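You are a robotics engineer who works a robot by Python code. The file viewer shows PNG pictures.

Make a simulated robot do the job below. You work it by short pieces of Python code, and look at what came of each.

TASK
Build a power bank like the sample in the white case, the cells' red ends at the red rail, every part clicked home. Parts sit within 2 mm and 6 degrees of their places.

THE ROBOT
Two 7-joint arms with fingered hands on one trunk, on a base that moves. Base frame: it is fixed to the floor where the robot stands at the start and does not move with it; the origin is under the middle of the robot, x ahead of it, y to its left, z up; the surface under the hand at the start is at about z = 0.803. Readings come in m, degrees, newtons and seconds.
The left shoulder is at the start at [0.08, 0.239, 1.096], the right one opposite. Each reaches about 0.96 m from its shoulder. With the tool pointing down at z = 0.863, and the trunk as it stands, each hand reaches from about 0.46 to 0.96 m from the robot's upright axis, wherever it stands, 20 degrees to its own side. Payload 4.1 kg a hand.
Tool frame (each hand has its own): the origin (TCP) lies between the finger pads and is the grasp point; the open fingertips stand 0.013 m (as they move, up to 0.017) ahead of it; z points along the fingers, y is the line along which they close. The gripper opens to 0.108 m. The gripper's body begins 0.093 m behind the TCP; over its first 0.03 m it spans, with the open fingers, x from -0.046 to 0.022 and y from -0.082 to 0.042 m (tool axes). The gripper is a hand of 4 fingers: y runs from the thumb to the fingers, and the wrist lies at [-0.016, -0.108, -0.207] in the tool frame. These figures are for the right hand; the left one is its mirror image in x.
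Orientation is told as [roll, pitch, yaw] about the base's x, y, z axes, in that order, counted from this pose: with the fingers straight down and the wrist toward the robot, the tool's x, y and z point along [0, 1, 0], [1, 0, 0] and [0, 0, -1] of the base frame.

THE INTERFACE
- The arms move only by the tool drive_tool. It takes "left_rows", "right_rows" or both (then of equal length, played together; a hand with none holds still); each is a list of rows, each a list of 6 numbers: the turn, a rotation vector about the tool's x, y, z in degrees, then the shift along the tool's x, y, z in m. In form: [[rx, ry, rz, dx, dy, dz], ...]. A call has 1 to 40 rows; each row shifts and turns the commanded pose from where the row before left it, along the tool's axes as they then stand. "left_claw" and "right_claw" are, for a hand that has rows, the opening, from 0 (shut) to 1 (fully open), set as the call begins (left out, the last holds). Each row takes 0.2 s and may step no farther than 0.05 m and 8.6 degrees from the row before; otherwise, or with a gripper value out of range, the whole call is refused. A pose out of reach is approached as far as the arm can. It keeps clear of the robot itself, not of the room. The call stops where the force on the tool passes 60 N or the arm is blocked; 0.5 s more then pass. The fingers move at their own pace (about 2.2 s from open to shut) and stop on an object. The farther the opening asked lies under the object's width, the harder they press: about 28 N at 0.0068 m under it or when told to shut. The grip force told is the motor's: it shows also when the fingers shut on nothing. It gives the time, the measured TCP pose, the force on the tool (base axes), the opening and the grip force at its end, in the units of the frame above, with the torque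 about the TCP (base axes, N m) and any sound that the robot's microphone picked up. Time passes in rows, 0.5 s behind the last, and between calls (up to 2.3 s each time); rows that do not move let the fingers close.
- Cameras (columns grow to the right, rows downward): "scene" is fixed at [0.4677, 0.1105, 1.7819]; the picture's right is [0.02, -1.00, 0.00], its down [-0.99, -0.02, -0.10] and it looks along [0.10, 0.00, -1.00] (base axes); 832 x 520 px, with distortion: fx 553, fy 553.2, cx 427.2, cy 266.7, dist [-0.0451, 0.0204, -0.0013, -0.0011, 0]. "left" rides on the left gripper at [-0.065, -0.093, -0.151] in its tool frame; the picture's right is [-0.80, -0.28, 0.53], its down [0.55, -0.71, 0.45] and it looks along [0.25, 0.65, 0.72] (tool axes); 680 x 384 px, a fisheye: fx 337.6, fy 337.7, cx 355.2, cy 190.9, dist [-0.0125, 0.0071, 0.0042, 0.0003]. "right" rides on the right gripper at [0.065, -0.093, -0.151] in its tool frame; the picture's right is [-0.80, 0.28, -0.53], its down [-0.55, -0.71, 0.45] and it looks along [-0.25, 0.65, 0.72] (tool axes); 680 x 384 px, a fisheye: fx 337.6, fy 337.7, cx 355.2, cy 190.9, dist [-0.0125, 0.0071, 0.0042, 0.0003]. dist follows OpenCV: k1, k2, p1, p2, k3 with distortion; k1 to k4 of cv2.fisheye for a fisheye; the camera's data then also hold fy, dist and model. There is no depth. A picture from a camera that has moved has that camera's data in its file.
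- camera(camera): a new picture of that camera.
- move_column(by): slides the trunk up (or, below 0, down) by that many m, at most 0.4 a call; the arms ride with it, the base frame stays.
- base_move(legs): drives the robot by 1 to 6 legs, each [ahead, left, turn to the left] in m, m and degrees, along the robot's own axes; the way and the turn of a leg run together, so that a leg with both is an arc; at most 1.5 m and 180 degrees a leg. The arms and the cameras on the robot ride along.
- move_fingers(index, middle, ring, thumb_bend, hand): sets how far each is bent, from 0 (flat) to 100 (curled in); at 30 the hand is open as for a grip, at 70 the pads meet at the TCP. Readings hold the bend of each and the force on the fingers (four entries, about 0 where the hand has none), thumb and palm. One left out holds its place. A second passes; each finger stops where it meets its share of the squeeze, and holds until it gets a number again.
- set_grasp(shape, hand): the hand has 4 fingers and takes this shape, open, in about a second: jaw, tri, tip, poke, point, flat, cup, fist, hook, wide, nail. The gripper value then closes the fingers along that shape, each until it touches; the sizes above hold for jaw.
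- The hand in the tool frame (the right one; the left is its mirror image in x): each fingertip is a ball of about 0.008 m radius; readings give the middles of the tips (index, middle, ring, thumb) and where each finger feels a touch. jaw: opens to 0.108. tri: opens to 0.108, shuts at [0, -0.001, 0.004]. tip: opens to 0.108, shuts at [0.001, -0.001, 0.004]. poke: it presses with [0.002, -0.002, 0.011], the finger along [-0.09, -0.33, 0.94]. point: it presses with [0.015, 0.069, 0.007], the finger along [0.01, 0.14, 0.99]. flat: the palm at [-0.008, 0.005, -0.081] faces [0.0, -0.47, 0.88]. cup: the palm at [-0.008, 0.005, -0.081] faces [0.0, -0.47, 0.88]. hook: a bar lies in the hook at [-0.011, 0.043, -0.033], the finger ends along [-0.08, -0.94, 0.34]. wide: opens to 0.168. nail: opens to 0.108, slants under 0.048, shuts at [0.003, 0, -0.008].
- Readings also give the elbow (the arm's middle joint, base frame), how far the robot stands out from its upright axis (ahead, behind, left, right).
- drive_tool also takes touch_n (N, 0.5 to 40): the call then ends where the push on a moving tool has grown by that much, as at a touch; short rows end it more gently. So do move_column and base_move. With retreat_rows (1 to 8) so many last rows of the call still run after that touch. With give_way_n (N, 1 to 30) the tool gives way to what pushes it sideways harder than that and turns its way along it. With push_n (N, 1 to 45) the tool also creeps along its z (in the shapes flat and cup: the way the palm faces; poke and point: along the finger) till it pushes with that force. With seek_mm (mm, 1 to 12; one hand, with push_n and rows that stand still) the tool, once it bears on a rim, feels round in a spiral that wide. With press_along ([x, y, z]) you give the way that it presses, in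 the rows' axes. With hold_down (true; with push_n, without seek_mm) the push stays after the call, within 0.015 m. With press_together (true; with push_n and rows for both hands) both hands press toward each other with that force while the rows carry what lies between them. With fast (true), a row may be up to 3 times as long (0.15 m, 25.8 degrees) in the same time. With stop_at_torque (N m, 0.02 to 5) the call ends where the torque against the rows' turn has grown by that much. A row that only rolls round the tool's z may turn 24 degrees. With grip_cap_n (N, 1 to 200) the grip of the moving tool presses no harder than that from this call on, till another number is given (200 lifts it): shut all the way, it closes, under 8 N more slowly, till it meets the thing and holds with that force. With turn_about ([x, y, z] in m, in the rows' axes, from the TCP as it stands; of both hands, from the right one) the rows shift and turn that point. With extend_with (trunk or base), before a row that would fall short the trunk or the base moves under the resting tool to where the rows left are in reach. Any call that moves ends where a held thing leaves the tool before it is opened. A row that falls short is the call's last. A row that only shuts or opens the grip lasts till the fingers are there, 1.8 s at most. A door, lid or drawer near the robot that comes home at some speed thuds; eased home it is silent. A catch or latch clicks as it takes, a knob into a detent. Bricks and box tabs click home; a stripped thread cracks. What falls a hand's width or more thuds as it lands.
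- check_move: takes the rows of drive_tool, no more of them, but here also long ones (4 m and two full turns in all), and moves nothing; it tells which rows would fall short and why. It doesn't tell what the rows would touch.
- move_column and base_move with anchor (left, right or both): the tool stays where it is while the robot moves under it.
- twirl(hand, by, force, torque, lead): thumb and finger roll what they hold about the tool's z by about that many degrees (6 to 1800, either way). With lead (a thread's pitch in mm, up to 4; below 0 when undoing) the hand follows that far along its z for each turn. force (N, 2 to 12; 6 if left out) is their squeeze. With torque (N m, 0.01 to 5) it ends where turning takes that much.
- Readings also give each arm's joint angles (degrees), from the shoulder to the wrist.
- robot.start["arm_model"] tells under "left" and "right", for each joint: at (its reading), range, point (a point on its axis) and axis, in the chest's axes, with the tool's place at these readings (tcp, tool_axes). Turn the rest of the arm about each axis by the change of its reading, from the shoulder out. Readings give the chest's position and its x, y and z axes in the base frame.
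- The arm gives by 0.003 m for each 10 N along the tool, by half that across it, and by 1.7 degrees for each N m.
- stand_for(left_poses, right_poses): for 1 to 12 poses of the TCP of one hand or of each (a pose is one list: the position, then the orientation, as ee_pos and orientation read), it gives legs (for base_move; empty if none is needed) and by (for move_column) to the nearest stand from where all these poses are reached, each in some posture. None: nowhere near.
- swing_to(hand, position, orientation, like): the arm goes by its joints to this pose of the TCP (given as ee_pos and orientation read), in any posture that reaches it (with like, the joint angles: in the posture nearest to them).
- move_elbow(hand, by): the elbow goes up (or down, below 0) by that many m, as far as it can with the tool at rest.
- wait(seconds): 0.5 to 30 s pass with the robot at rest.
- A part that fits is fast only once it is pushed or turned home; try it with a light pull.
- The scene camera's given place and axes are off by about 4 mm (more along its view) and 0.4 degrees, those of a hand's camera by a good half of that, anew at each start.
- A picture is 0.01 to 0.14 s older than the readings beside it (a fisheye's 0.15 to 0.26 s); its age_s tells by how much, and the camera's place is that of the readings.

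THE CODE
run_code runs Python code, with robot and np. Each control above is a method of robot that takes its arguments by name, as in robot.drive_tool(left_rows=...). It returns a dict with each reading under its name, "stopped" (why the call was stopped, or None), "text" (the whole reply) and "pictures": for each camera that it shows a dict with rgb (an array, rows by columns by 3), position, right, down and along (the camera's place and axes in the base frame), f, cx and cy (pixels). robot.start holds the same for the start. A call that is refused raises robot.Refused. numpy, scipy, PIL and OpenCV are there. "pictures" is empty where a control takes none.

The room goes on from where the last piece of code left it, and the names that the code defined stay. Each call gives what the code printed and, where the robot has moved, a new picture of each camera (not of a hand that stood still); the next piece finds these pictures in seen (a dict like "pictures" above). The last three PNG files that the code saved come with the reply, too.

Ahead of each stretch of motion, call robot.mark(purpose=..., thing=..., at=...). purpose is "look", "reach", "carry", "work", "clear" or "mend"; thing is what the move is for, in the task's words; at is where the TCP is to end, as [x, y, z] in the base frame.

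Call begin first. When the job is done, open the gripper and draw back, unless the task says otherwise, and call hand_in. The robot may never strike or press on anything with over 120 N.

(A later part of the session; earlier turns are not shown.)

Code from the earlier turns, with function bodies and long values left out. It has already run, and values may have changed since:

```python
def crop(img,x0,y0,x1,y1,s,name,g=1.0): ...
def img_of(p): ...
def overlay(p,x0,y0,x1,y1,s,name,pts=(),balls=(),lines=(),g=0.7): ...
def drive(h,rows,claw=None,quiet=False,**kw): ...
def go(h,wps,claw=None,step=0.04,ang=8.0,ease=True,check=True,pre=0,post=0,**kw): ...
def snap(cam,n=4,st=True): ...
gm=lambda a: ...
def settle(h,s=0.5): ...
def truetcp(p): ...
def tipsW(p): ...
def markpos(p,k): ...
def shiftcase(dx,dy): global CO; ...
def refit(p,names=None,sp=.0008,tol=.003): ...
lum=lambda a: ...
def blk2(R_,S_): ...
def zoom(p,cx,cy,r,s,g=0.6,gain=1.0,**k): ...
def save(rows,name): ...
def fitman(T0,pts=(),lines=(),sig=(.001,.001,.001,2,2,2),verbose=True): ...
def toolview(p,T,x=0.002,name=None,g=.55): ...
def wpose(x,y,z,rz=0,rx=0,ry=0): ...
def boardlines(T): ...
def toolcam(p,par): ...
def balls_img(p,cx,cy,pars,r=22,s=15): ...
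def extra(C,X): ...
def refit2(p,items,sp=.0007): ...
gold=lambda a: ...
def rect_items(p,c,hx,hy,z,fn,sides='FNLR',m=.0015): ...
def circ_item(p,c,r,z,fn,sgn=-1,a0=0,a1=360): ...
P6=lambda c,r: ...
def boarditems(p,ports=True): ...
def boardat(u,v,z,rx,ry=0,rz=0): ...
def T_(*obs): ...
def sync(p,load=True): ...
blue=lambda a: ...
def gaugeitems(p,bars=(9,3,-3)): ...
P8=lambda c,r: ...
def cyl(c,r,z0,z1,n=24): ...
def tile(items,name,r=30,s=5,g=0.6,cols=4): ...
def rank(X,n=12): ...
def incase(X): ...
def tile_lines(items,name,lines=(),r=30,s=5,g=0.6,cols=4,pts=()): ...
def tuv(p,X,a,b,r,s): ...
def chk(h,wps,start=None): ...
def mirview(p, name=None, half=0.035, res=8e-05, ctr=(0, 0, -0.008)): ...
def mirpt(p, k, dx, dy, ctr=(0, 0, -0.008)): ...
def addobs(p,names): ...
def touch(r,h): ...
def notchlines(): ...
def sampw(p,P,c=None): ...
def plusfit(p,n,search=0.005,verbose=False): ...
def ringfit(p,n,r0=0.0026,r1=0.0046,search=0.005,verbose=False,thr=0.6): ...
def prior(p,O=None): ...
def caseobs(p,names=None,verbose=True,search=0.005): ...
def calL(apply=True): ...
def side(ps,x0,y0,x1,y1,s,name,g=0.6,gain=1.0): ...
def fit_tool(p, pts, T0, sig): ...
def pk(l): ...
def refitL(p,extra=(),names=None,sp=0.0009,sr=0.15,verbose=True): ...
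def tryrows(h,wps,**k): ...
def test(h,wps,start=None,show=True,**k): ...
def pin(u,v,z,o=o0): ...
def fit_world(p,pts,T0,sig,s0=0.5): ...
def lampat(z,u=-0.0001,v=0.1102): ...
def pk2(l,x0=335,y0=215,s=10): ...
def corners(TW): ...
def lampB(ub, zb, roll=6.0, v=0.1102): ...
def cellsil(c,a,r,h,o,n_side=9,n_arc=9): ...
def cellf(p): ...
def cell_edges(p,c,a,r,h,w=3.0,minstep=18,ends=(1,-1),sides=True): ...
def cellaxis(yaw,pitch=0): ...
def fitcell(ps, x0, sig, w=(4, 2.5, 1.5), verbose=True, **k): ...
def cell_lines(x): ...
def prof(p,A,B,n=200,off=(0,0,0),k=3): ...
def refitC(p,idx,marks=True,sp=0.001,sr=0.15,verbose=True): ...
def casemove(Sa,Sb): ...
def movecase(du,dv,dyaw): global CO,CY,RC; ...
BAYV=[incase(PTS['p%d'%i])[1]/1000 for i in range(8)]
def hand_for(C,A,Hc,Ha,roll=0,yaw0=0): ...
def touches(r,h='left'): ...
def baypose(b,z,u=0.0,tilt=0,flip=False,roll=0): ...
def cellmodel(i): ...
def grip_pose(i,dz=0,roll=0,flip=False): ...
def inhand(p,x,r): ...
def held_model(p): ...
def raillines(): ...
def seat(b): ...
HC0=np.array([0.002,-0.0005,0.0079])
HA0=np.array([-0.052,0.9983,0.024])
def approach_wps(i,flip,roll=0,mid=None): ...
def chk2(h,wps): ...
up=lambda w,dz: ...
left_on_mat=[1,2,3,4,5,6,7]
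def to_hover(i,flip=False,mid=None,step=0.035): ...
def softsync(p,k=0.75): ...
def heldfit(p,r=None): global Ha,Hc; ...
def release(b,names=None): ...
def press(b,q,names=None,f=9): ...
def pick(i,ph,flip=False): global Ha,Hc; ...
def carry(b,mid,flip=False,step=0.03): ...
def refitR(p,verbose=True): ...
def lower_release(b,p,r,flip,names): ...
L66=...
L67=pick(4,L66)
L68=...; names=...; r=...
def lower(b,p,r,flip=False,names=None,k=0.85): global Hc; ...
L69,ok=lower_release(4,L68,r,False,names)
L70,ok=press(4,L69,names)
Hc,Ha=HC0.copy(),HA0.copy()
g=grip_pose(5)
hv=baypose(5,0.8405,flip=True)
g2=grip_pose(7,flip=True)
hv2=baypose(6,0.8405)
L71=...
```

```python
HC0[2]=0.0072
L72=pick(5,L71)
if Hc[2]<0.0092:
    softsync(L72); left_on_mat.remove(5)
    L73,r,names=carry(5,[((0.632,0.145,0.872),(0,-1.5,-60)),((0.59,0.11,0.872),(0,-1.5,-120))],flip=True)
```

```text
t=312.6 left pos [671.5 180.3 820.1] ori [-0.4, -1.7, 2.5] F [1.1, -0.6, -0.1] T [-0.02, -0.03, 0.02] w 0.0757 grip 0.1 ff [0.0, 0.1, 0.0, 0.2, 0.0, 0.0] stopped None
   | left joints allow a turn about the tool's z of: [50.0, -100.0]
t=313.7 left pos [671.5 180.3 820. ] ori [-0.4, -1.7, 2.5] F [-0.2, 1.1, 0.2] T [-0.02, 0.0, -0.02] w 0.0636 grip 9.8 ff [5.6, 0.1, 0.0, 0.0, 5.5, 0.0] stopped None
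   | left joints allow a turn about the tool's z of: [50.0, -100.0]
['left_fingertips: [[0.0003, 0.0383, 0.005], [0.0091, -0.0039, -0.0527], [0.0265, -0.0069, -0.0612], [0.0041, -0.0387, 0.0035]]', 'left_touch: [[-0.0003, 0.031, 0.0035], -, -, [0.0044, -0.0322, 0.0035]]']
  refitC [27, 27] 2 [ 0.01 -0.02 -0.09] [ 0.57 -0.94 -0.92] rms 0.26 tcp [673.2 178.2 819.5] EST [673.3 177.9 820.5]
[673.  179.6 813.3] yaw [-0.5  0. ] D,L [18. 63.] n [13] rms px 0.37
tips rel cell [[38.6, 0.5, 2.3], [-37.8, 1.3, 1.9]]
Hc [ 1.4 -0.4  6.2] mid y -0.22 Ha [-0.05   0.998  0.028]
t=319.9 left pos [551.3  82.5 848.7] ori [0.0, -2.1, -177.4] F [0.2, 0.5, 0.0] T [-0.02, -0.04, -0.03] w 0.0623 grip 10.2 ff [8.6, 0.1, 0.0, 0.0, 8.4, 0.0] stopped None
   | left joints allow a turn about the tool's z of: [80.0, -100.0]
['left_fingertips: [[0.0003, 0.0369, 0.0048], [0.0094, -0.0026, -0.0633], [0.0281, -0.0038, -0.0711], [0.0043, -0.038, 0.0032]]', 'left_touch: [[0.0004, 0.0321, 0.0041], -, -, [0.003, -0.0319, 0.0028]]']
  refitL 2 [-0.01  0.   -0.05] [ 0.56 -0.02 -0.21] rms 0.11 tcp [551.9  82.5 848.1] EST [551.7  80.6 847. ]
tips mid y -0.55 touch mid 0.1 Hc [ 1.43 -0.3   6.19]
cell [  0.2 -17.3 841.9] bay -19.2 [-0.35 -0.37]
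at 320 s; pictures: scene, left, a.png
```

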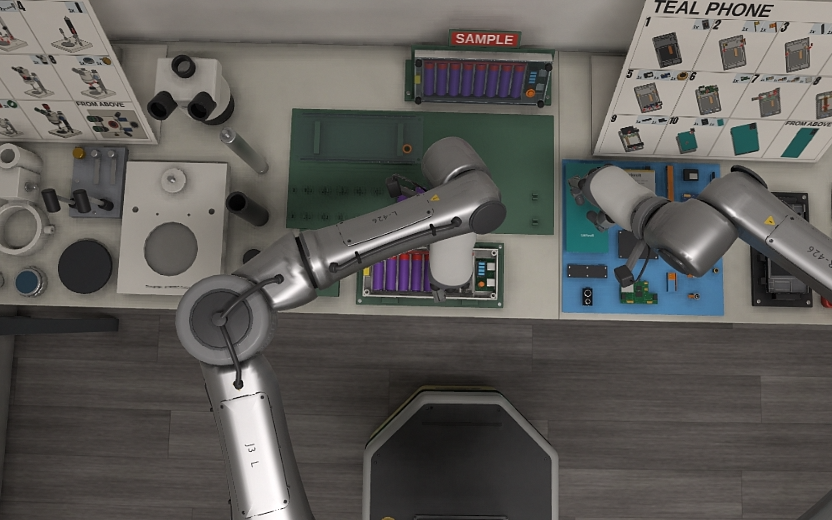

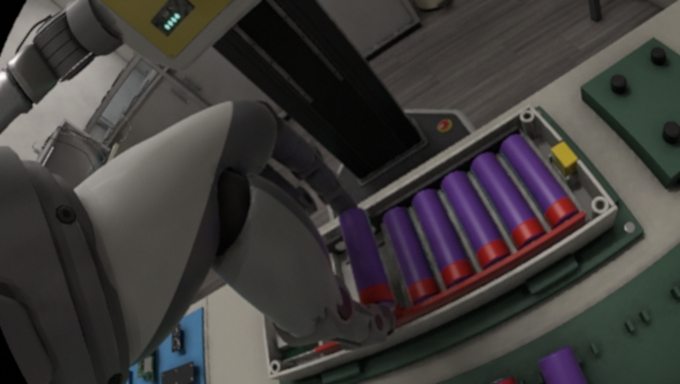

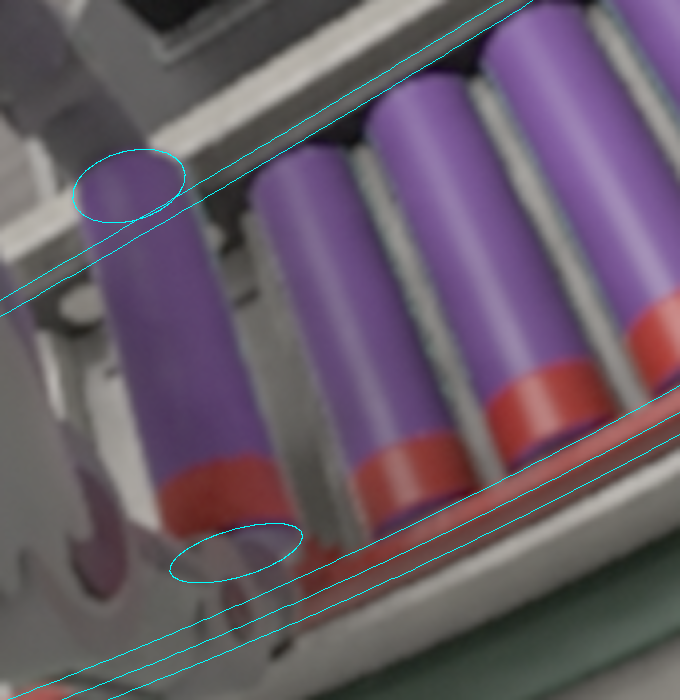

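```python
Hc[2]+=0.0004
L74,r=lower(5,L73,r,True,names)
R52=snap('right'); refitR(R52)
xh=held_model(L74); xh[0]-=0.00065
overlay(R52,30,25,160,100,10,'b.png',lines=cell_lines(xh)+raillines(),g=0.7)
```

```text
t=321.9 left pos [551.2  80.6 841.9] ori [-0.1, -1.6, -178.0] F [-0.2, 0.4, -0.6] T [-0.02, -0.01, 0.01] w 0.0622 grip 9.9 ff [8.6, 0.1, 0.0, 0.1, 9.0, 0.0] stopped stopped in row 5 (left hand): the force on the tool changed by as much as was asked; the commanded pose now lies on the row's line, as far along as the tool got
   | left joints allow a turn about the tool's z of: [80.0, -100.0]
   | stopped in row 5 (left hand): the force on the tool changed by as much as was asked; the commanded pose now lies on the row's line, as far along as the tool got
['left_fingertips: [[0.0003, 0.0369, 0.0048], [0.0094, -0.0026, -0.0633], [0.0281, -0.0038, -0.0711], [0.0043, -0.038, 0.0032]]', 'left_touch: [[-0.0003, 0.0321, 0.0041], -, -, [0.0034, -0.0333, 0.0041]]']
  refitL 2 [ 0.01  0.02 -0.01] [ 0.23 -0.32  0.23] rms 0.2 tcp [550.9  80.9 842.5] EST [551.2  80.6 841.9]
cell [ -0.6 -18.9 835.9] bay -19.2 [array([-38. , -19.6, 838.8]), array([ 37.1, -20. , 838.3])]
hFR -0.32 -0.37 0.98; hNR 0.55 -0.62 0.99; p7 -0.38 -1.08 0.87;
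at 323 s; pictures: scene, left, a.png, b.png
```

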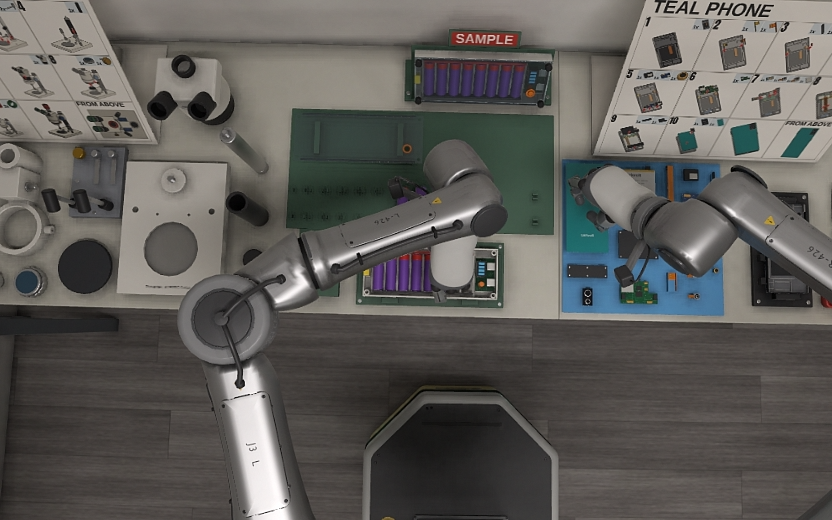

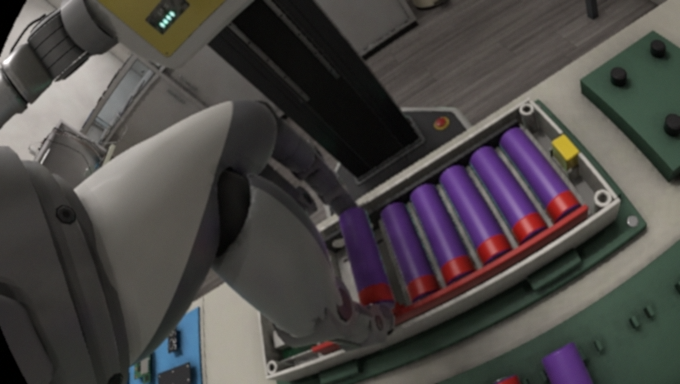

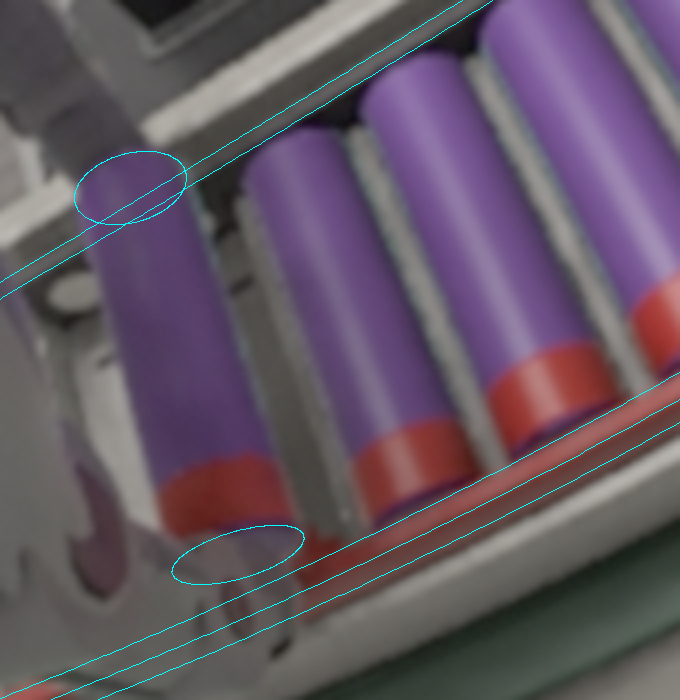

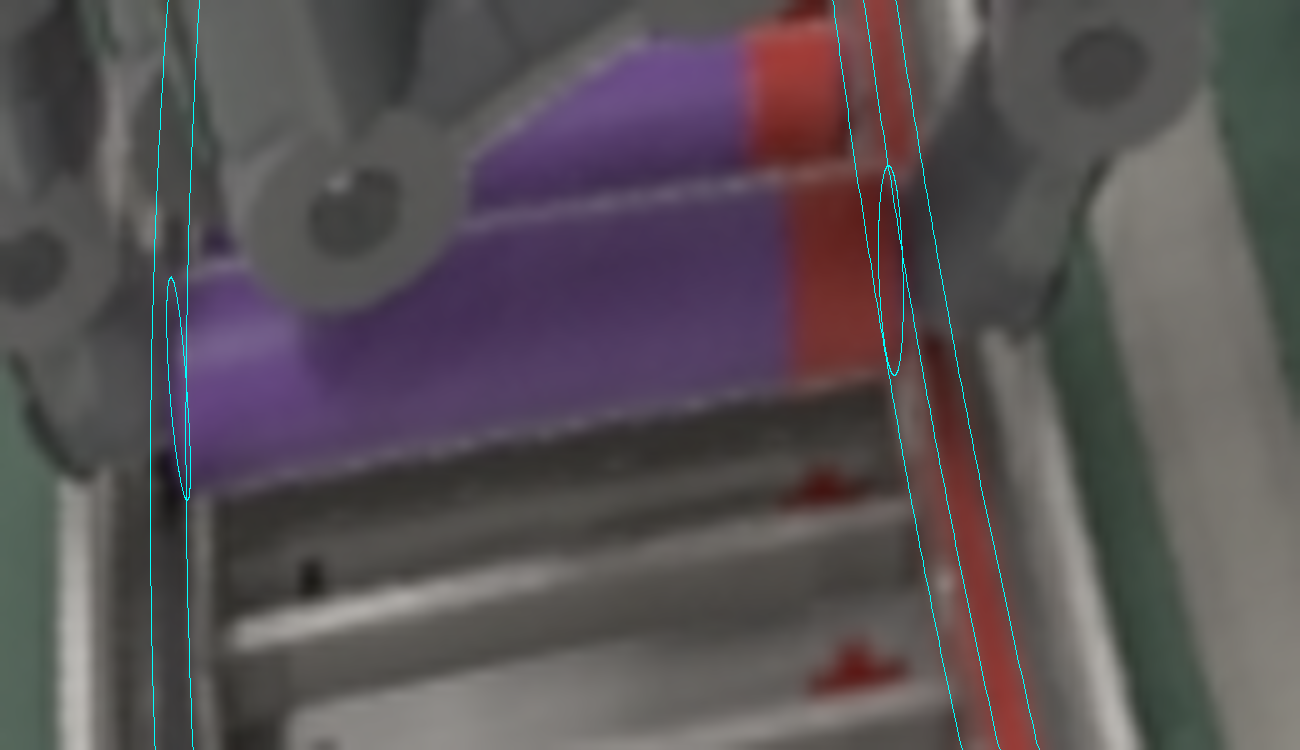

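```python
import inspect
q=snap('left'); refitL(q,names=names)
xh=held_model(q); print('cell',incase(xh[:3]).round(1),'bay',round(BAYV[5]*1000,1),[incase(t).round(1) for t in tipsW(q)[[0,3]]])
overlay(q,320,170,490,345,4,'a.png',lines=cell_lines(xh)+raillines(),g=0.6)
R=snap('right'); refitR(R); overlay(R,30,0,250,170,4,'b.png',lines=cell_lines(xh)+raillines(),g=0.7)
```

```text
refitL 2 [ 0.02  0.02 -0.01] [ 0.28 -0.11  0.33] rms 0.23 tcp [551.   81.1 842.7] EST [551.2  80.6 841.9]
cell [ -0.6 -18.7 836.1] bay -19.2 [array([-37.9, -19.4, 838.9]), array([ 37.1, -19.8, 838.5])]
hFR -0.37 -0.31 0.98; hNR 0.54 -0.59 0.99; p7 -0.38 -1.04 0.88;
at 324 s; pictures: scene, a.png, b.png
```

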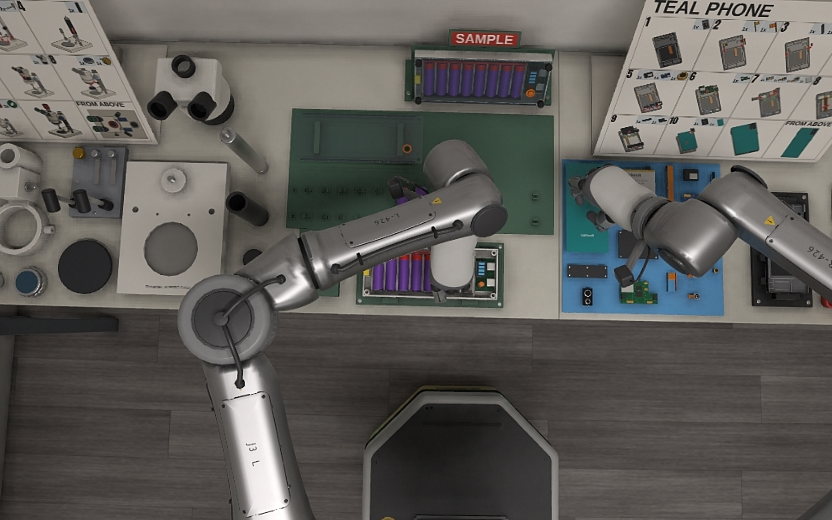

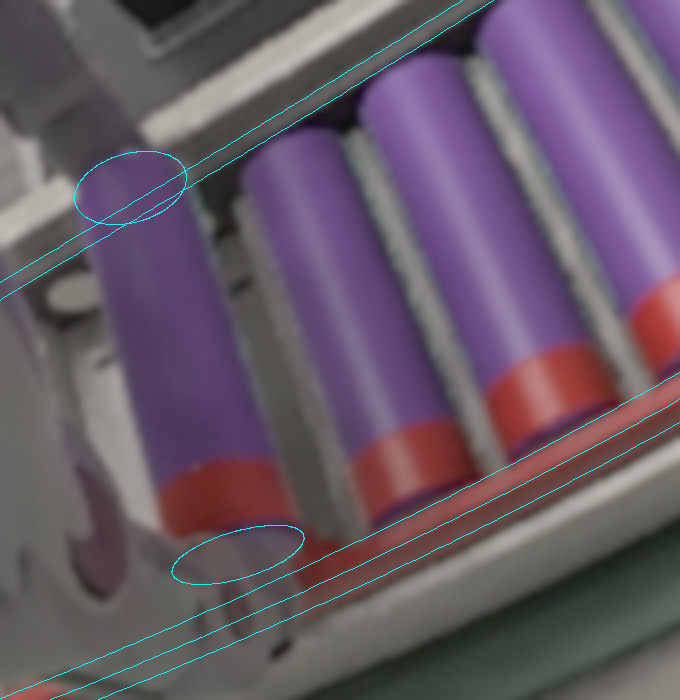

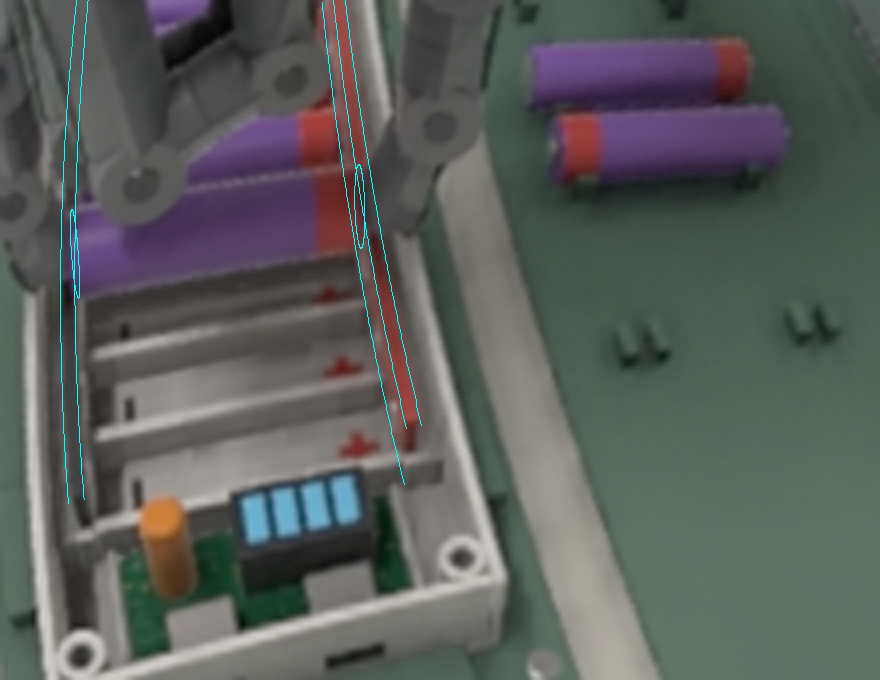

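```python
robot.mark(purpose='carry',thing='cell',at=[0.5517,0.0806,0.842])
r=drive('left',[[0,0,0,0,-0.0005,0]]); touch(r,'left')
q=release(5,names)
R=snap('right'); crop(img_of(R),30,0,250,170,4,'b.png',g=0.7)
```

```text
t=325.2 left pos [551.3  81.  842. ] ori [-0.1, -1.7, -178.0] F [-0.4, 0.8, -0.6] T [0.02, -0.03, -0.01] w 0.0621 grip 9.8 ff [8.4, 0.0, 0.0, 0.0, 8.6, 0.0] stopped None
   | left joints allow a turn about the tool's z of: [80.0, -100.0]
['left_fingertips: [[0.0003, 0.0369, 0.0048], [0.0094, -0.0026, -0.0633], [0.0281, -0.0038, -0.0711], [0.0043, -0.038, 0.0032]]', 'left_touch: [[0.0002, 0.0324, 0.0039], -, -, [0.0028, -0.0329, 0.003]]']
t=326.7 left pos [551.3  80.9 842.1] ori [-0.1, -1.7, -178.0] F [-0.8, -0.3, 0.8] T [0.0, -0.02, 0.0] w 0.0733 grip 0.0 ff [0.0, 0.0, 0.0, 0.1, 0.1, 0.0] stopped None
   | left joints allow a turn about the tool's z of: [80.0, -100.0]
  refitL 2 [ 0.02  0.01 -0.  ] [ 0.44 -0.    0.28] rms 0.25 tcp [551.1  81.1 842.8] EST [551.7  80.6 842.9]
at 328 s; pictures: scene, left, a.png, b.png
```

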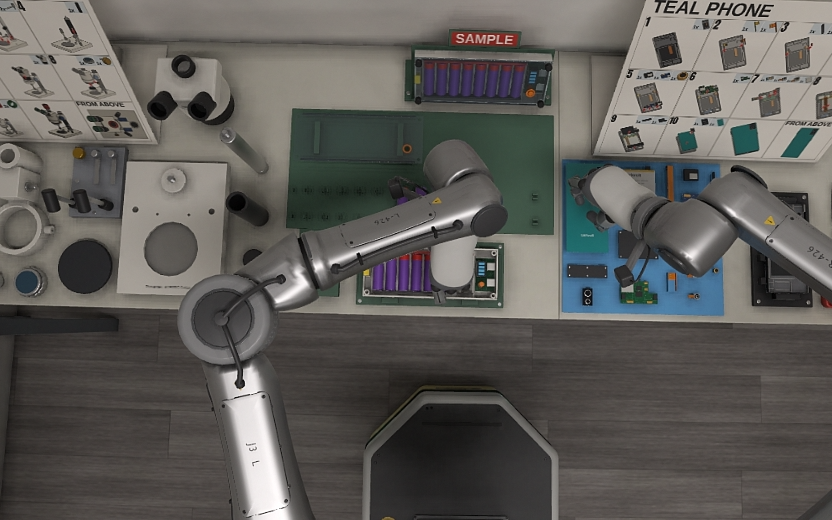

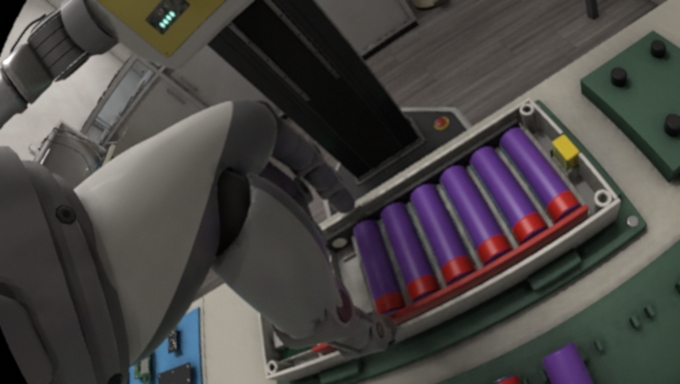

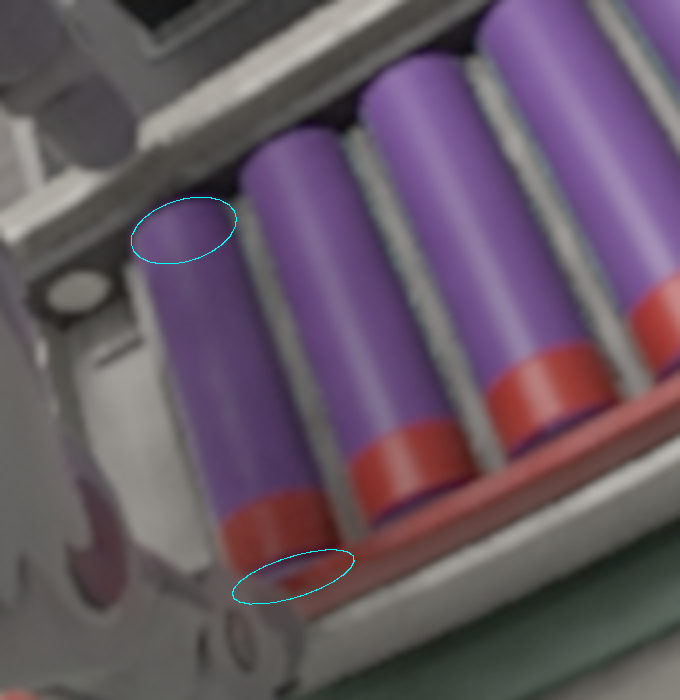

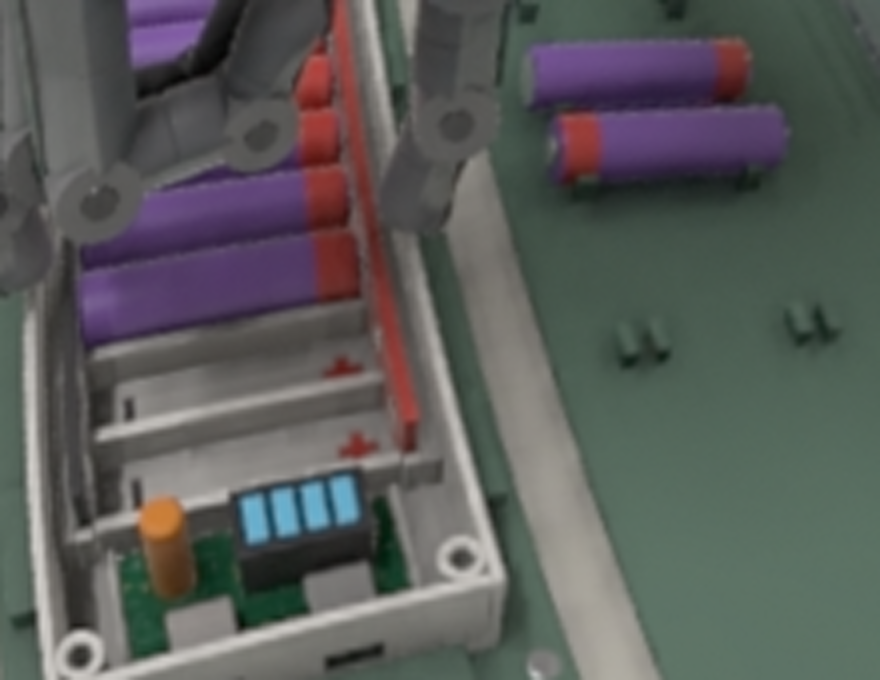

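```python
q2,ok=press(5,q,names); print(ok); sync(q2)
```

```text
t=331.1 left pos [551.3  79.8 841.7] ori [0.0, -1.2, -178.0] F [0.4, -1.1, 1.3] T [0.03, -0.01, 0.02] w 0.0374 grip 0.1 ff [0.0, 0.0, 0.1, 0.0, 0.6, 0.0] stopped stopped in row 9 (left hand): the force on the tool changed by as much as was asked; the commanded pose now lies on the row's line, as far along as the tool got
   | left joints allow a turn about the tool's z of: [80.0, -100.0]
   | heard: snap
   | stopped in row 9 (left hand): the force on the tool changed by as much as was asked; the commanded pose now lies on the row's line, as far along as the tool got
['left_fingertips: [[-0.0005, 0.0268, 0.0049], [0.0095, -0.0044, -0.0511], [0.0274, -0.0075, -0.0585], [0.0019, -0.0269, 0.0031]]', 'left_touch: [-, -, -, [0.0001, -0.0299, 0.0127]]', 'heard: snap']
  refitL 2 [-0.03 -0.02 -0.03] [ 0.66  0.31 -0.54] rms 0.18 tcp [551.3  80.3 841.6] EST [551.3  79.8 841.7]
[array([-27.4, -18.9, 837.2]), array([ 26.3, -18.7, 838. ])]
True
at 332 s; pictures: scene, left, b.png
```

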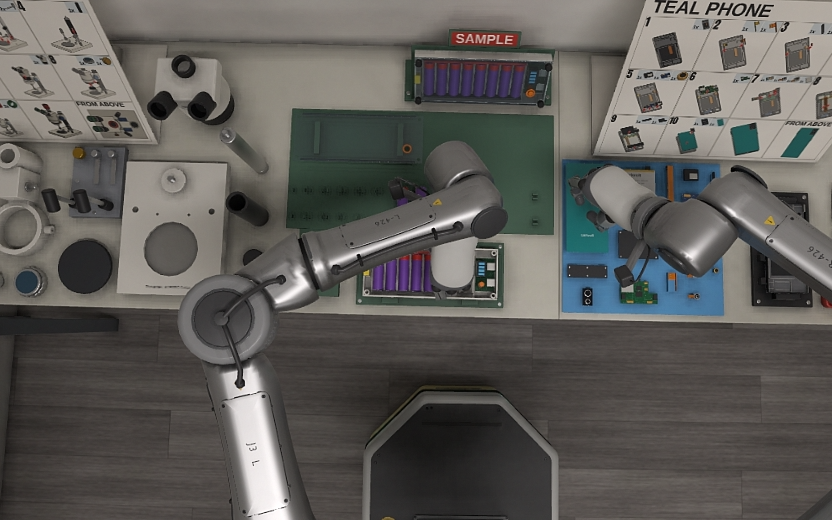

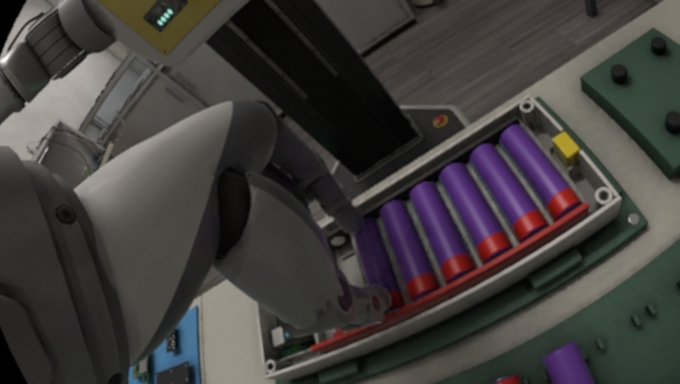

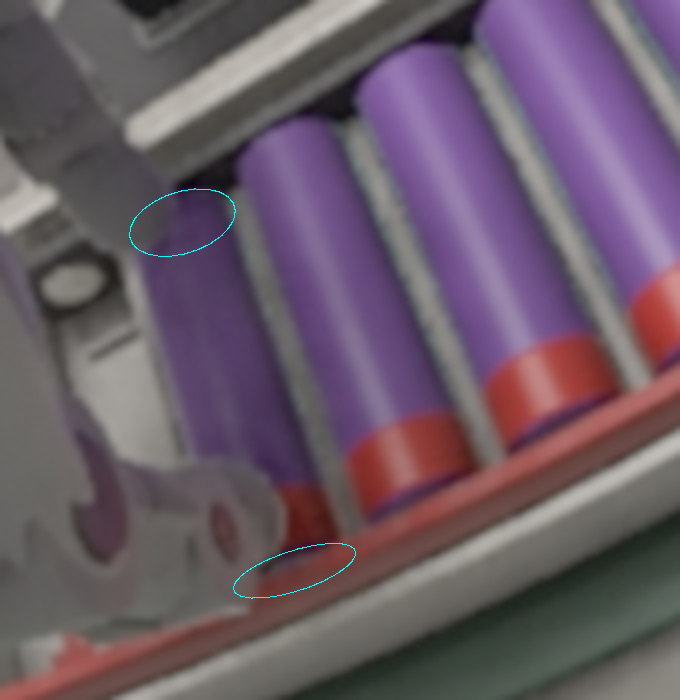

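```python
print(HC0, cellmodel(6), cellmodel(7))
for w in approach_wps(7,True,0,None): print(np.round(w[0],4), np.round(w[1],1))
```

```text
[ 0.002  -0.0005  0.0072] [ 0.672   0.1494  0.8133 -0.0105  0.      0.009   0.0315] [ 0.6722  0.1178  0.8133 -0.0105  0.      0.009   0.0315]
[0.5513 0.0803 0.8556] [   0.1   -1.1 -178.1]
[0.5694 0.0862 0.8696] [   0.1   -1.1 -178.1]
[0.6622 0.1166 0.8525] [   0.    -1.4 -177.6]
[0.6718 0.1198 0.8365] [   0.    -1.4 -177.6]
at 332 s; pictures: none, as the robot has not moved
```

```python
ph=to_hover(7,flip=True)
```

```text
t=334.1 left pos [671.7 118.9 835.3] ori [-0.1, -1.7, -177.9] F [-0.7, 0.3, -0.4] T [0.02, 0.06, 0.0] w 0.0761 grip 0.0 ff [0.0, 0.0, 0.1, 0.0, 0.0, 0.1] stopped None
   | left joints allow a turn about the tool's z of: [50.0, -130.0]
  refitC [12, 11] 2 [-0.14 -0.1  -0.09] [-0.83  0.25 -0.51] rms 0.53 tcp [670.4 119.5 835.1] EST [671.8 119.8 836.5]
tips rel cell [[-45.8, -0.4, 18.3], [42.9, -2.4, 17.9]]
at 335 s; pictures: scene, left, a.png
```

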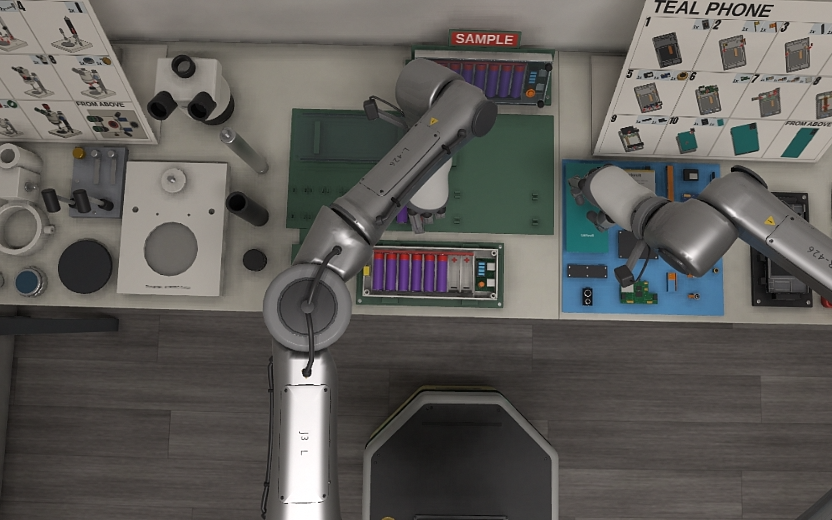

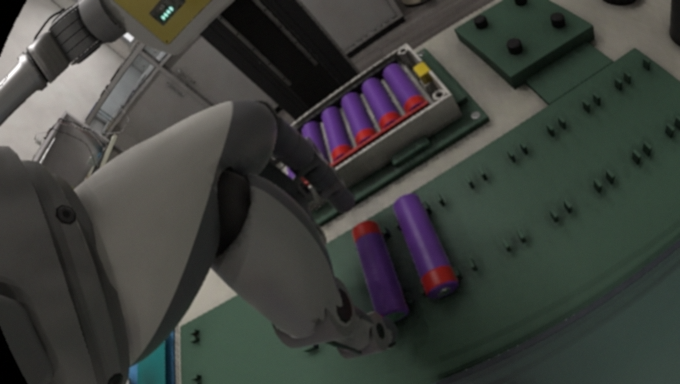

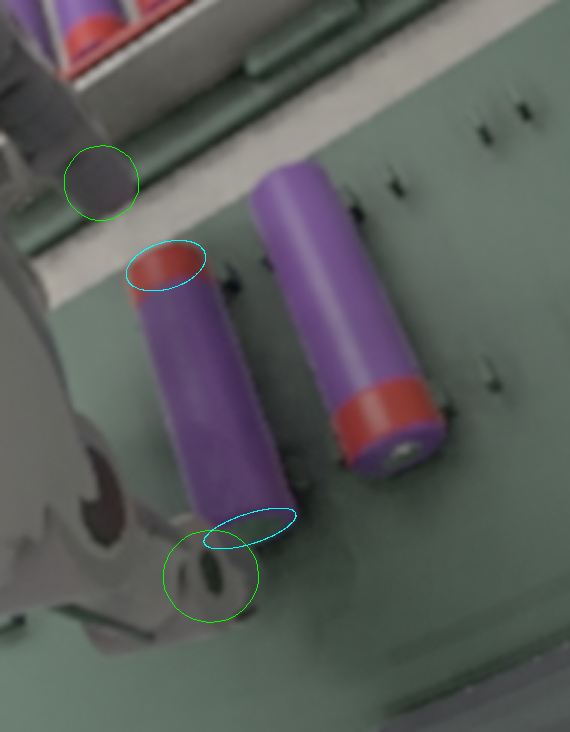

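```python
HC0[2]=0.0075
p=pick(7,ph,True)
R=snap('right'); crop(img_of(R),120,0,300,90,5,'b.png',g=0.7)
```

```text
t=336.0 left pos [672.  119.8 819.9] ori [-0.1, -1.8, -177.4] F [0.3, -0.5, -0.9] T [-0.01, -0.03, 0.01] w 0.0761 grip 0.0 ff [0.0, 0.0, 0.0, 0.0, 0.0, 0.0] stopped None
   | left joints allow a turn about the tool's z of: [50.0, -130.0]
t=337.5 left pos [672.  119.8 819.9] ori [-0.1, -1.8, -177.3] F [0.2, -0.3, 0.6] T [0.0, 0.02, -0.01] w 0.062 grip 9.9 ff [8.3, 0.0, 0.0, 0.1, 8.3, 0.0] stopped None
   | left joints allow a turn about the tool's z of: [50.0, -130.0]
['left_fingertips: [[0.0005, 0.0372, 0.0049], [0.0094, -0.0035, -0.0569], [0.0269, -0.0069, -0.0656], [0.004, -0.0387, 0.0031]]', 'left_touch: [[0.0, 0.032, 0.0053], -, -, [0.0039, -0.0325, 0.0036]]']
  refitC [18, 14] 2 [-0.23 -0.08 -0.25] [-0.2  -0.2  -0.02] rms 0.59 tcp [671.2 119.7 820.2] EST [671.8 119.8 820.8]
[672.8 117.8 813.3] yaw [-0.72  0.  ] D,L [17.74 63.  ] n [13] rms px 0.2
tips rel cell [[-38.8, 0.8, 3.1], [37.1, -0.5, 2.7]]
Hc [ 1.9 -1.8  6.9] mid y -0.52 Ha [-0.055  0.998  0.028]
at 338 s; pictures: scene, left, a.png, b.png
```

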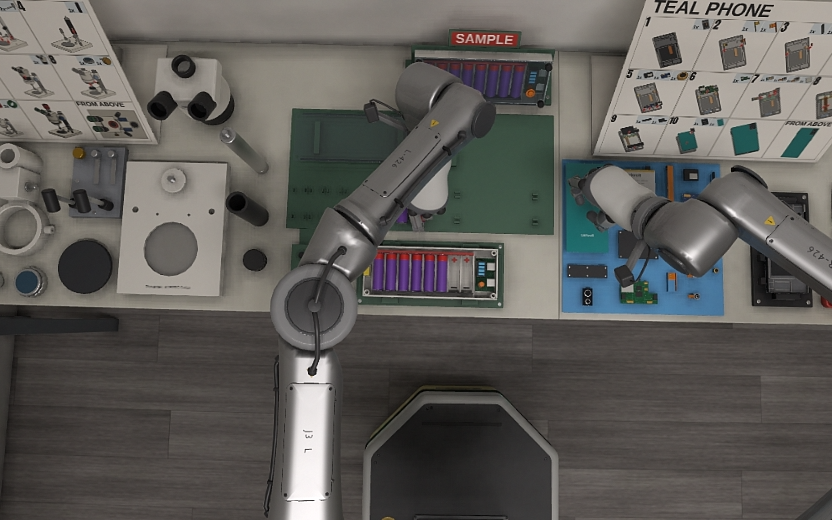

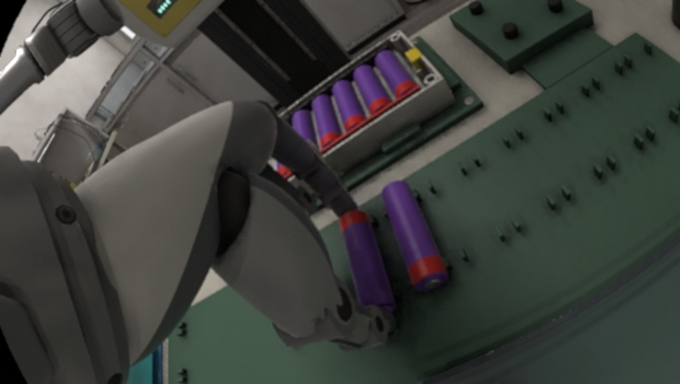

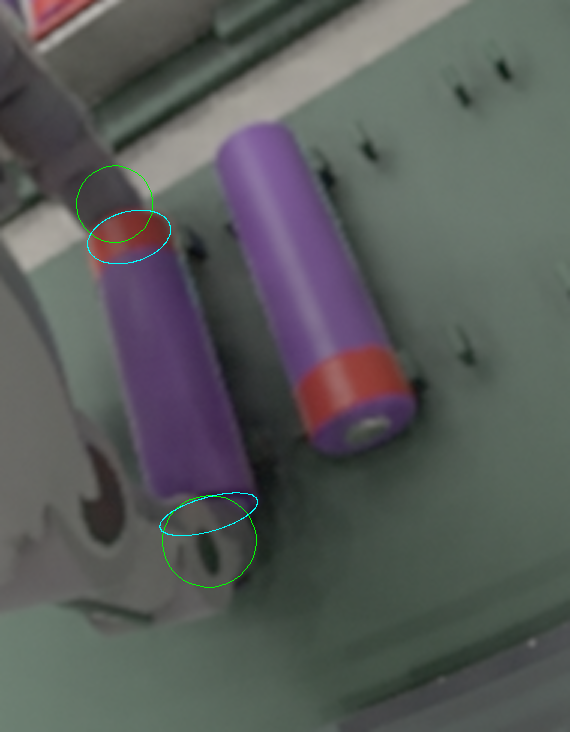

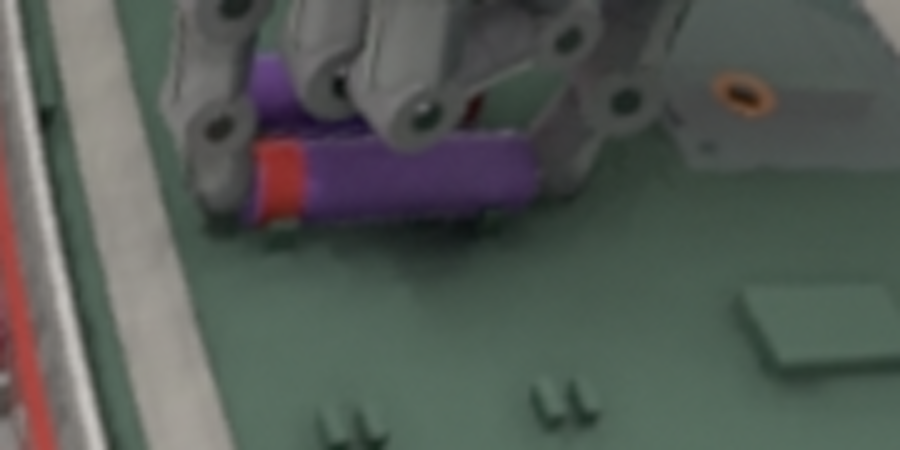

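```python
left_on_mat.remove(7)
p,r,names=carry(6,[((0.63,0.095,0.872),(0,-1.5,-120)),((0.59,0.075,0.872),(0,-1.5,-60))])
R=snap('right'); refitR(R); overlay(R,30,0,250,170,4,'b.png',lines=cell_lines(held_model(p))+raillines(),g=0.7)
```

```text
t=345.3 left pos [554.1  53.9 846.8] ori [0.2, -1.3, 2.4] F [0.2, 0.1, -0.5] T [0.0, 0.0, -0.01] w 0.0607 grip 9.9 ff [8.7, 0.0, 0.0, 0.0, 8.7, 0.0] stopped None
   | left joints allow a turn about the tool's z of: [80.0, -60.0]
['left_fingertips: [[0.0004, 0.0354, 0.0041], [0.0088, -0.0022, -0.0626], [0.0266, -0.0043, -0.071], [0.0032, -0.0384, 0.0036]]', 'left_touch: [[0.0001, 0.031, 0.0045], -, -, [0.0036, -0.0334, 0.0022]]']
  refitL 3 [ 0.   -0.01 -0.04] [-0.78  0.74  0.06] rms 0.19 tcp [554.5  53.4 847.3] EST [552.6  55.2 847.7]
tips mid y -2.05 touch mid -1.2 Hc [ 1.9  -1.14  6.88]
cell [  1.9 -43.1 840.4] bay -41.3 [-0.81 -0.43]
hFR -0.59 -0.8 0.98; hNR 0.44 -0.83 0.98; p7 -0.5 -1.61 0.88;
at 346 s; pictures: scene, left, a.png, b.png
```

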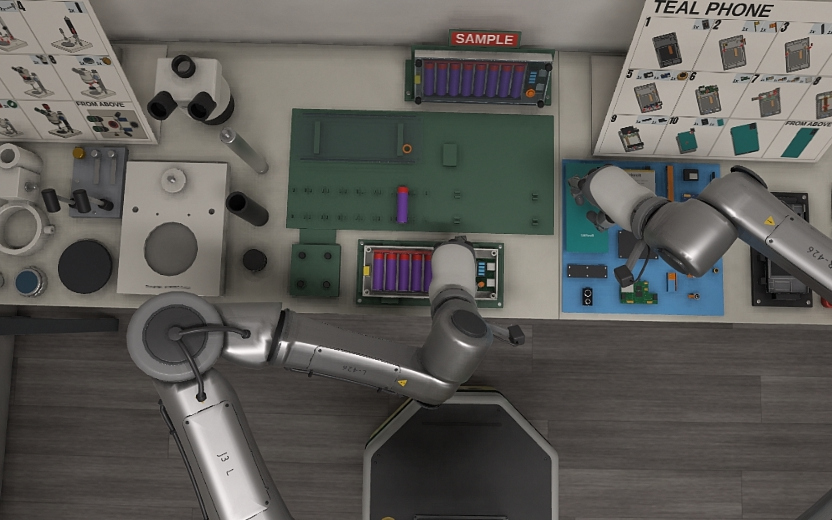

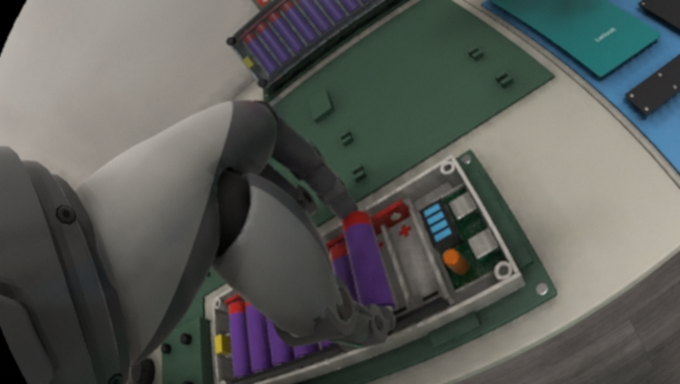

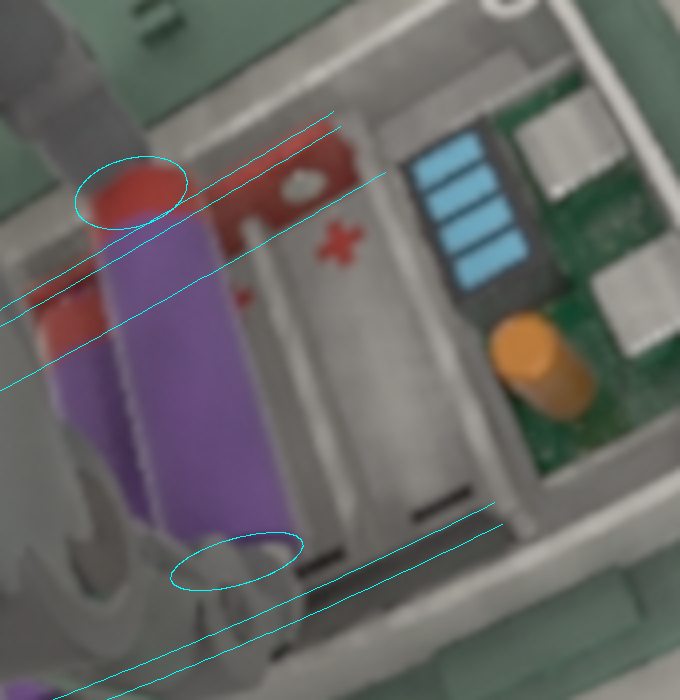

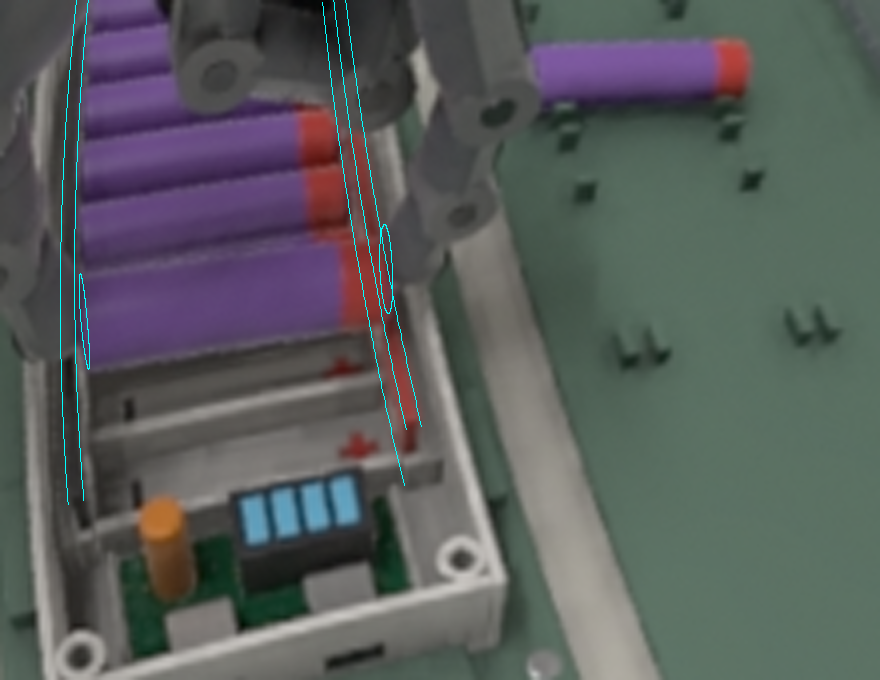

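```python
Hc[2]+=0.0005
q,ok=lower_release(6,p,r,False,names); print(ok)
```

```text
t=348.2 left pos [552.8  56.4 840.8] ori [-0.3, -1.7, 2.4] F [0.1, -0.4, 0.7] T [-0.01, -0.03, 0.03] w 0.0603 grip 9.7 ff [8.8, 0.0, 0.0, 0.1, 8.7, 0.0] stopped stopped in row 7 (left hand): the force on the tool changed by as much as was asked; the commanded pose now lies on the row's line, as far along as the tool got
   | left joints allow a turn about the tool's z of: [80.0, -60.0]
   | stopped in row 7 (left hand): the force on the tool changed by as much as was asked; the commanded pose now lies on the row's line, as far along as the tool got
['left_fingertips: [[0.0004, 0.0354, 0.0041], [0.0088, -0.0022, -0.0626], [0.0266, -0.0043, -0.071], [0.0037, -0.0375, 0.0031]]', 'left_touch: [[-0.0001, 0.0322, 0.0054], -, -, [0.0029, -0.0334, 0.003]]']
  refitL 3 [-0.01 -0.06 -0.01] [ 0.02 -0.3   0.65] rms 0.37 tcp [554.1  54.8 841.9] EST [552.8  56.4 840.8]
cell [  0.8 -41.7 834.4] bay -41.3 [array([ 38. , -41.1, 838.8]), array([-35. , -41.9, 837.7])]
t=351.1 left pos [552.   56.2 842.2] ori [-0.3, -1.8, 2.5] F [0.2, -0.1, 0.2] T [0.0, 0.03, -0.02] w 0.075 grip 0.1 ff [0.0, 0.1, 0.0, 0.0, 0.0, 0.0] stopped None
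   | left joints allow a turn about the tool's z of: [80.0, -60.0]
  refitL 3 [-0.01 -0.01  0.01] [-0.64  0.03  0.39] rms 0.24 tcp [553.8  55.1 841.5] EST [552.8  56.4 841.8]
True
at 352 s; pictures: scene, left, b.png, c.png, a.png
```

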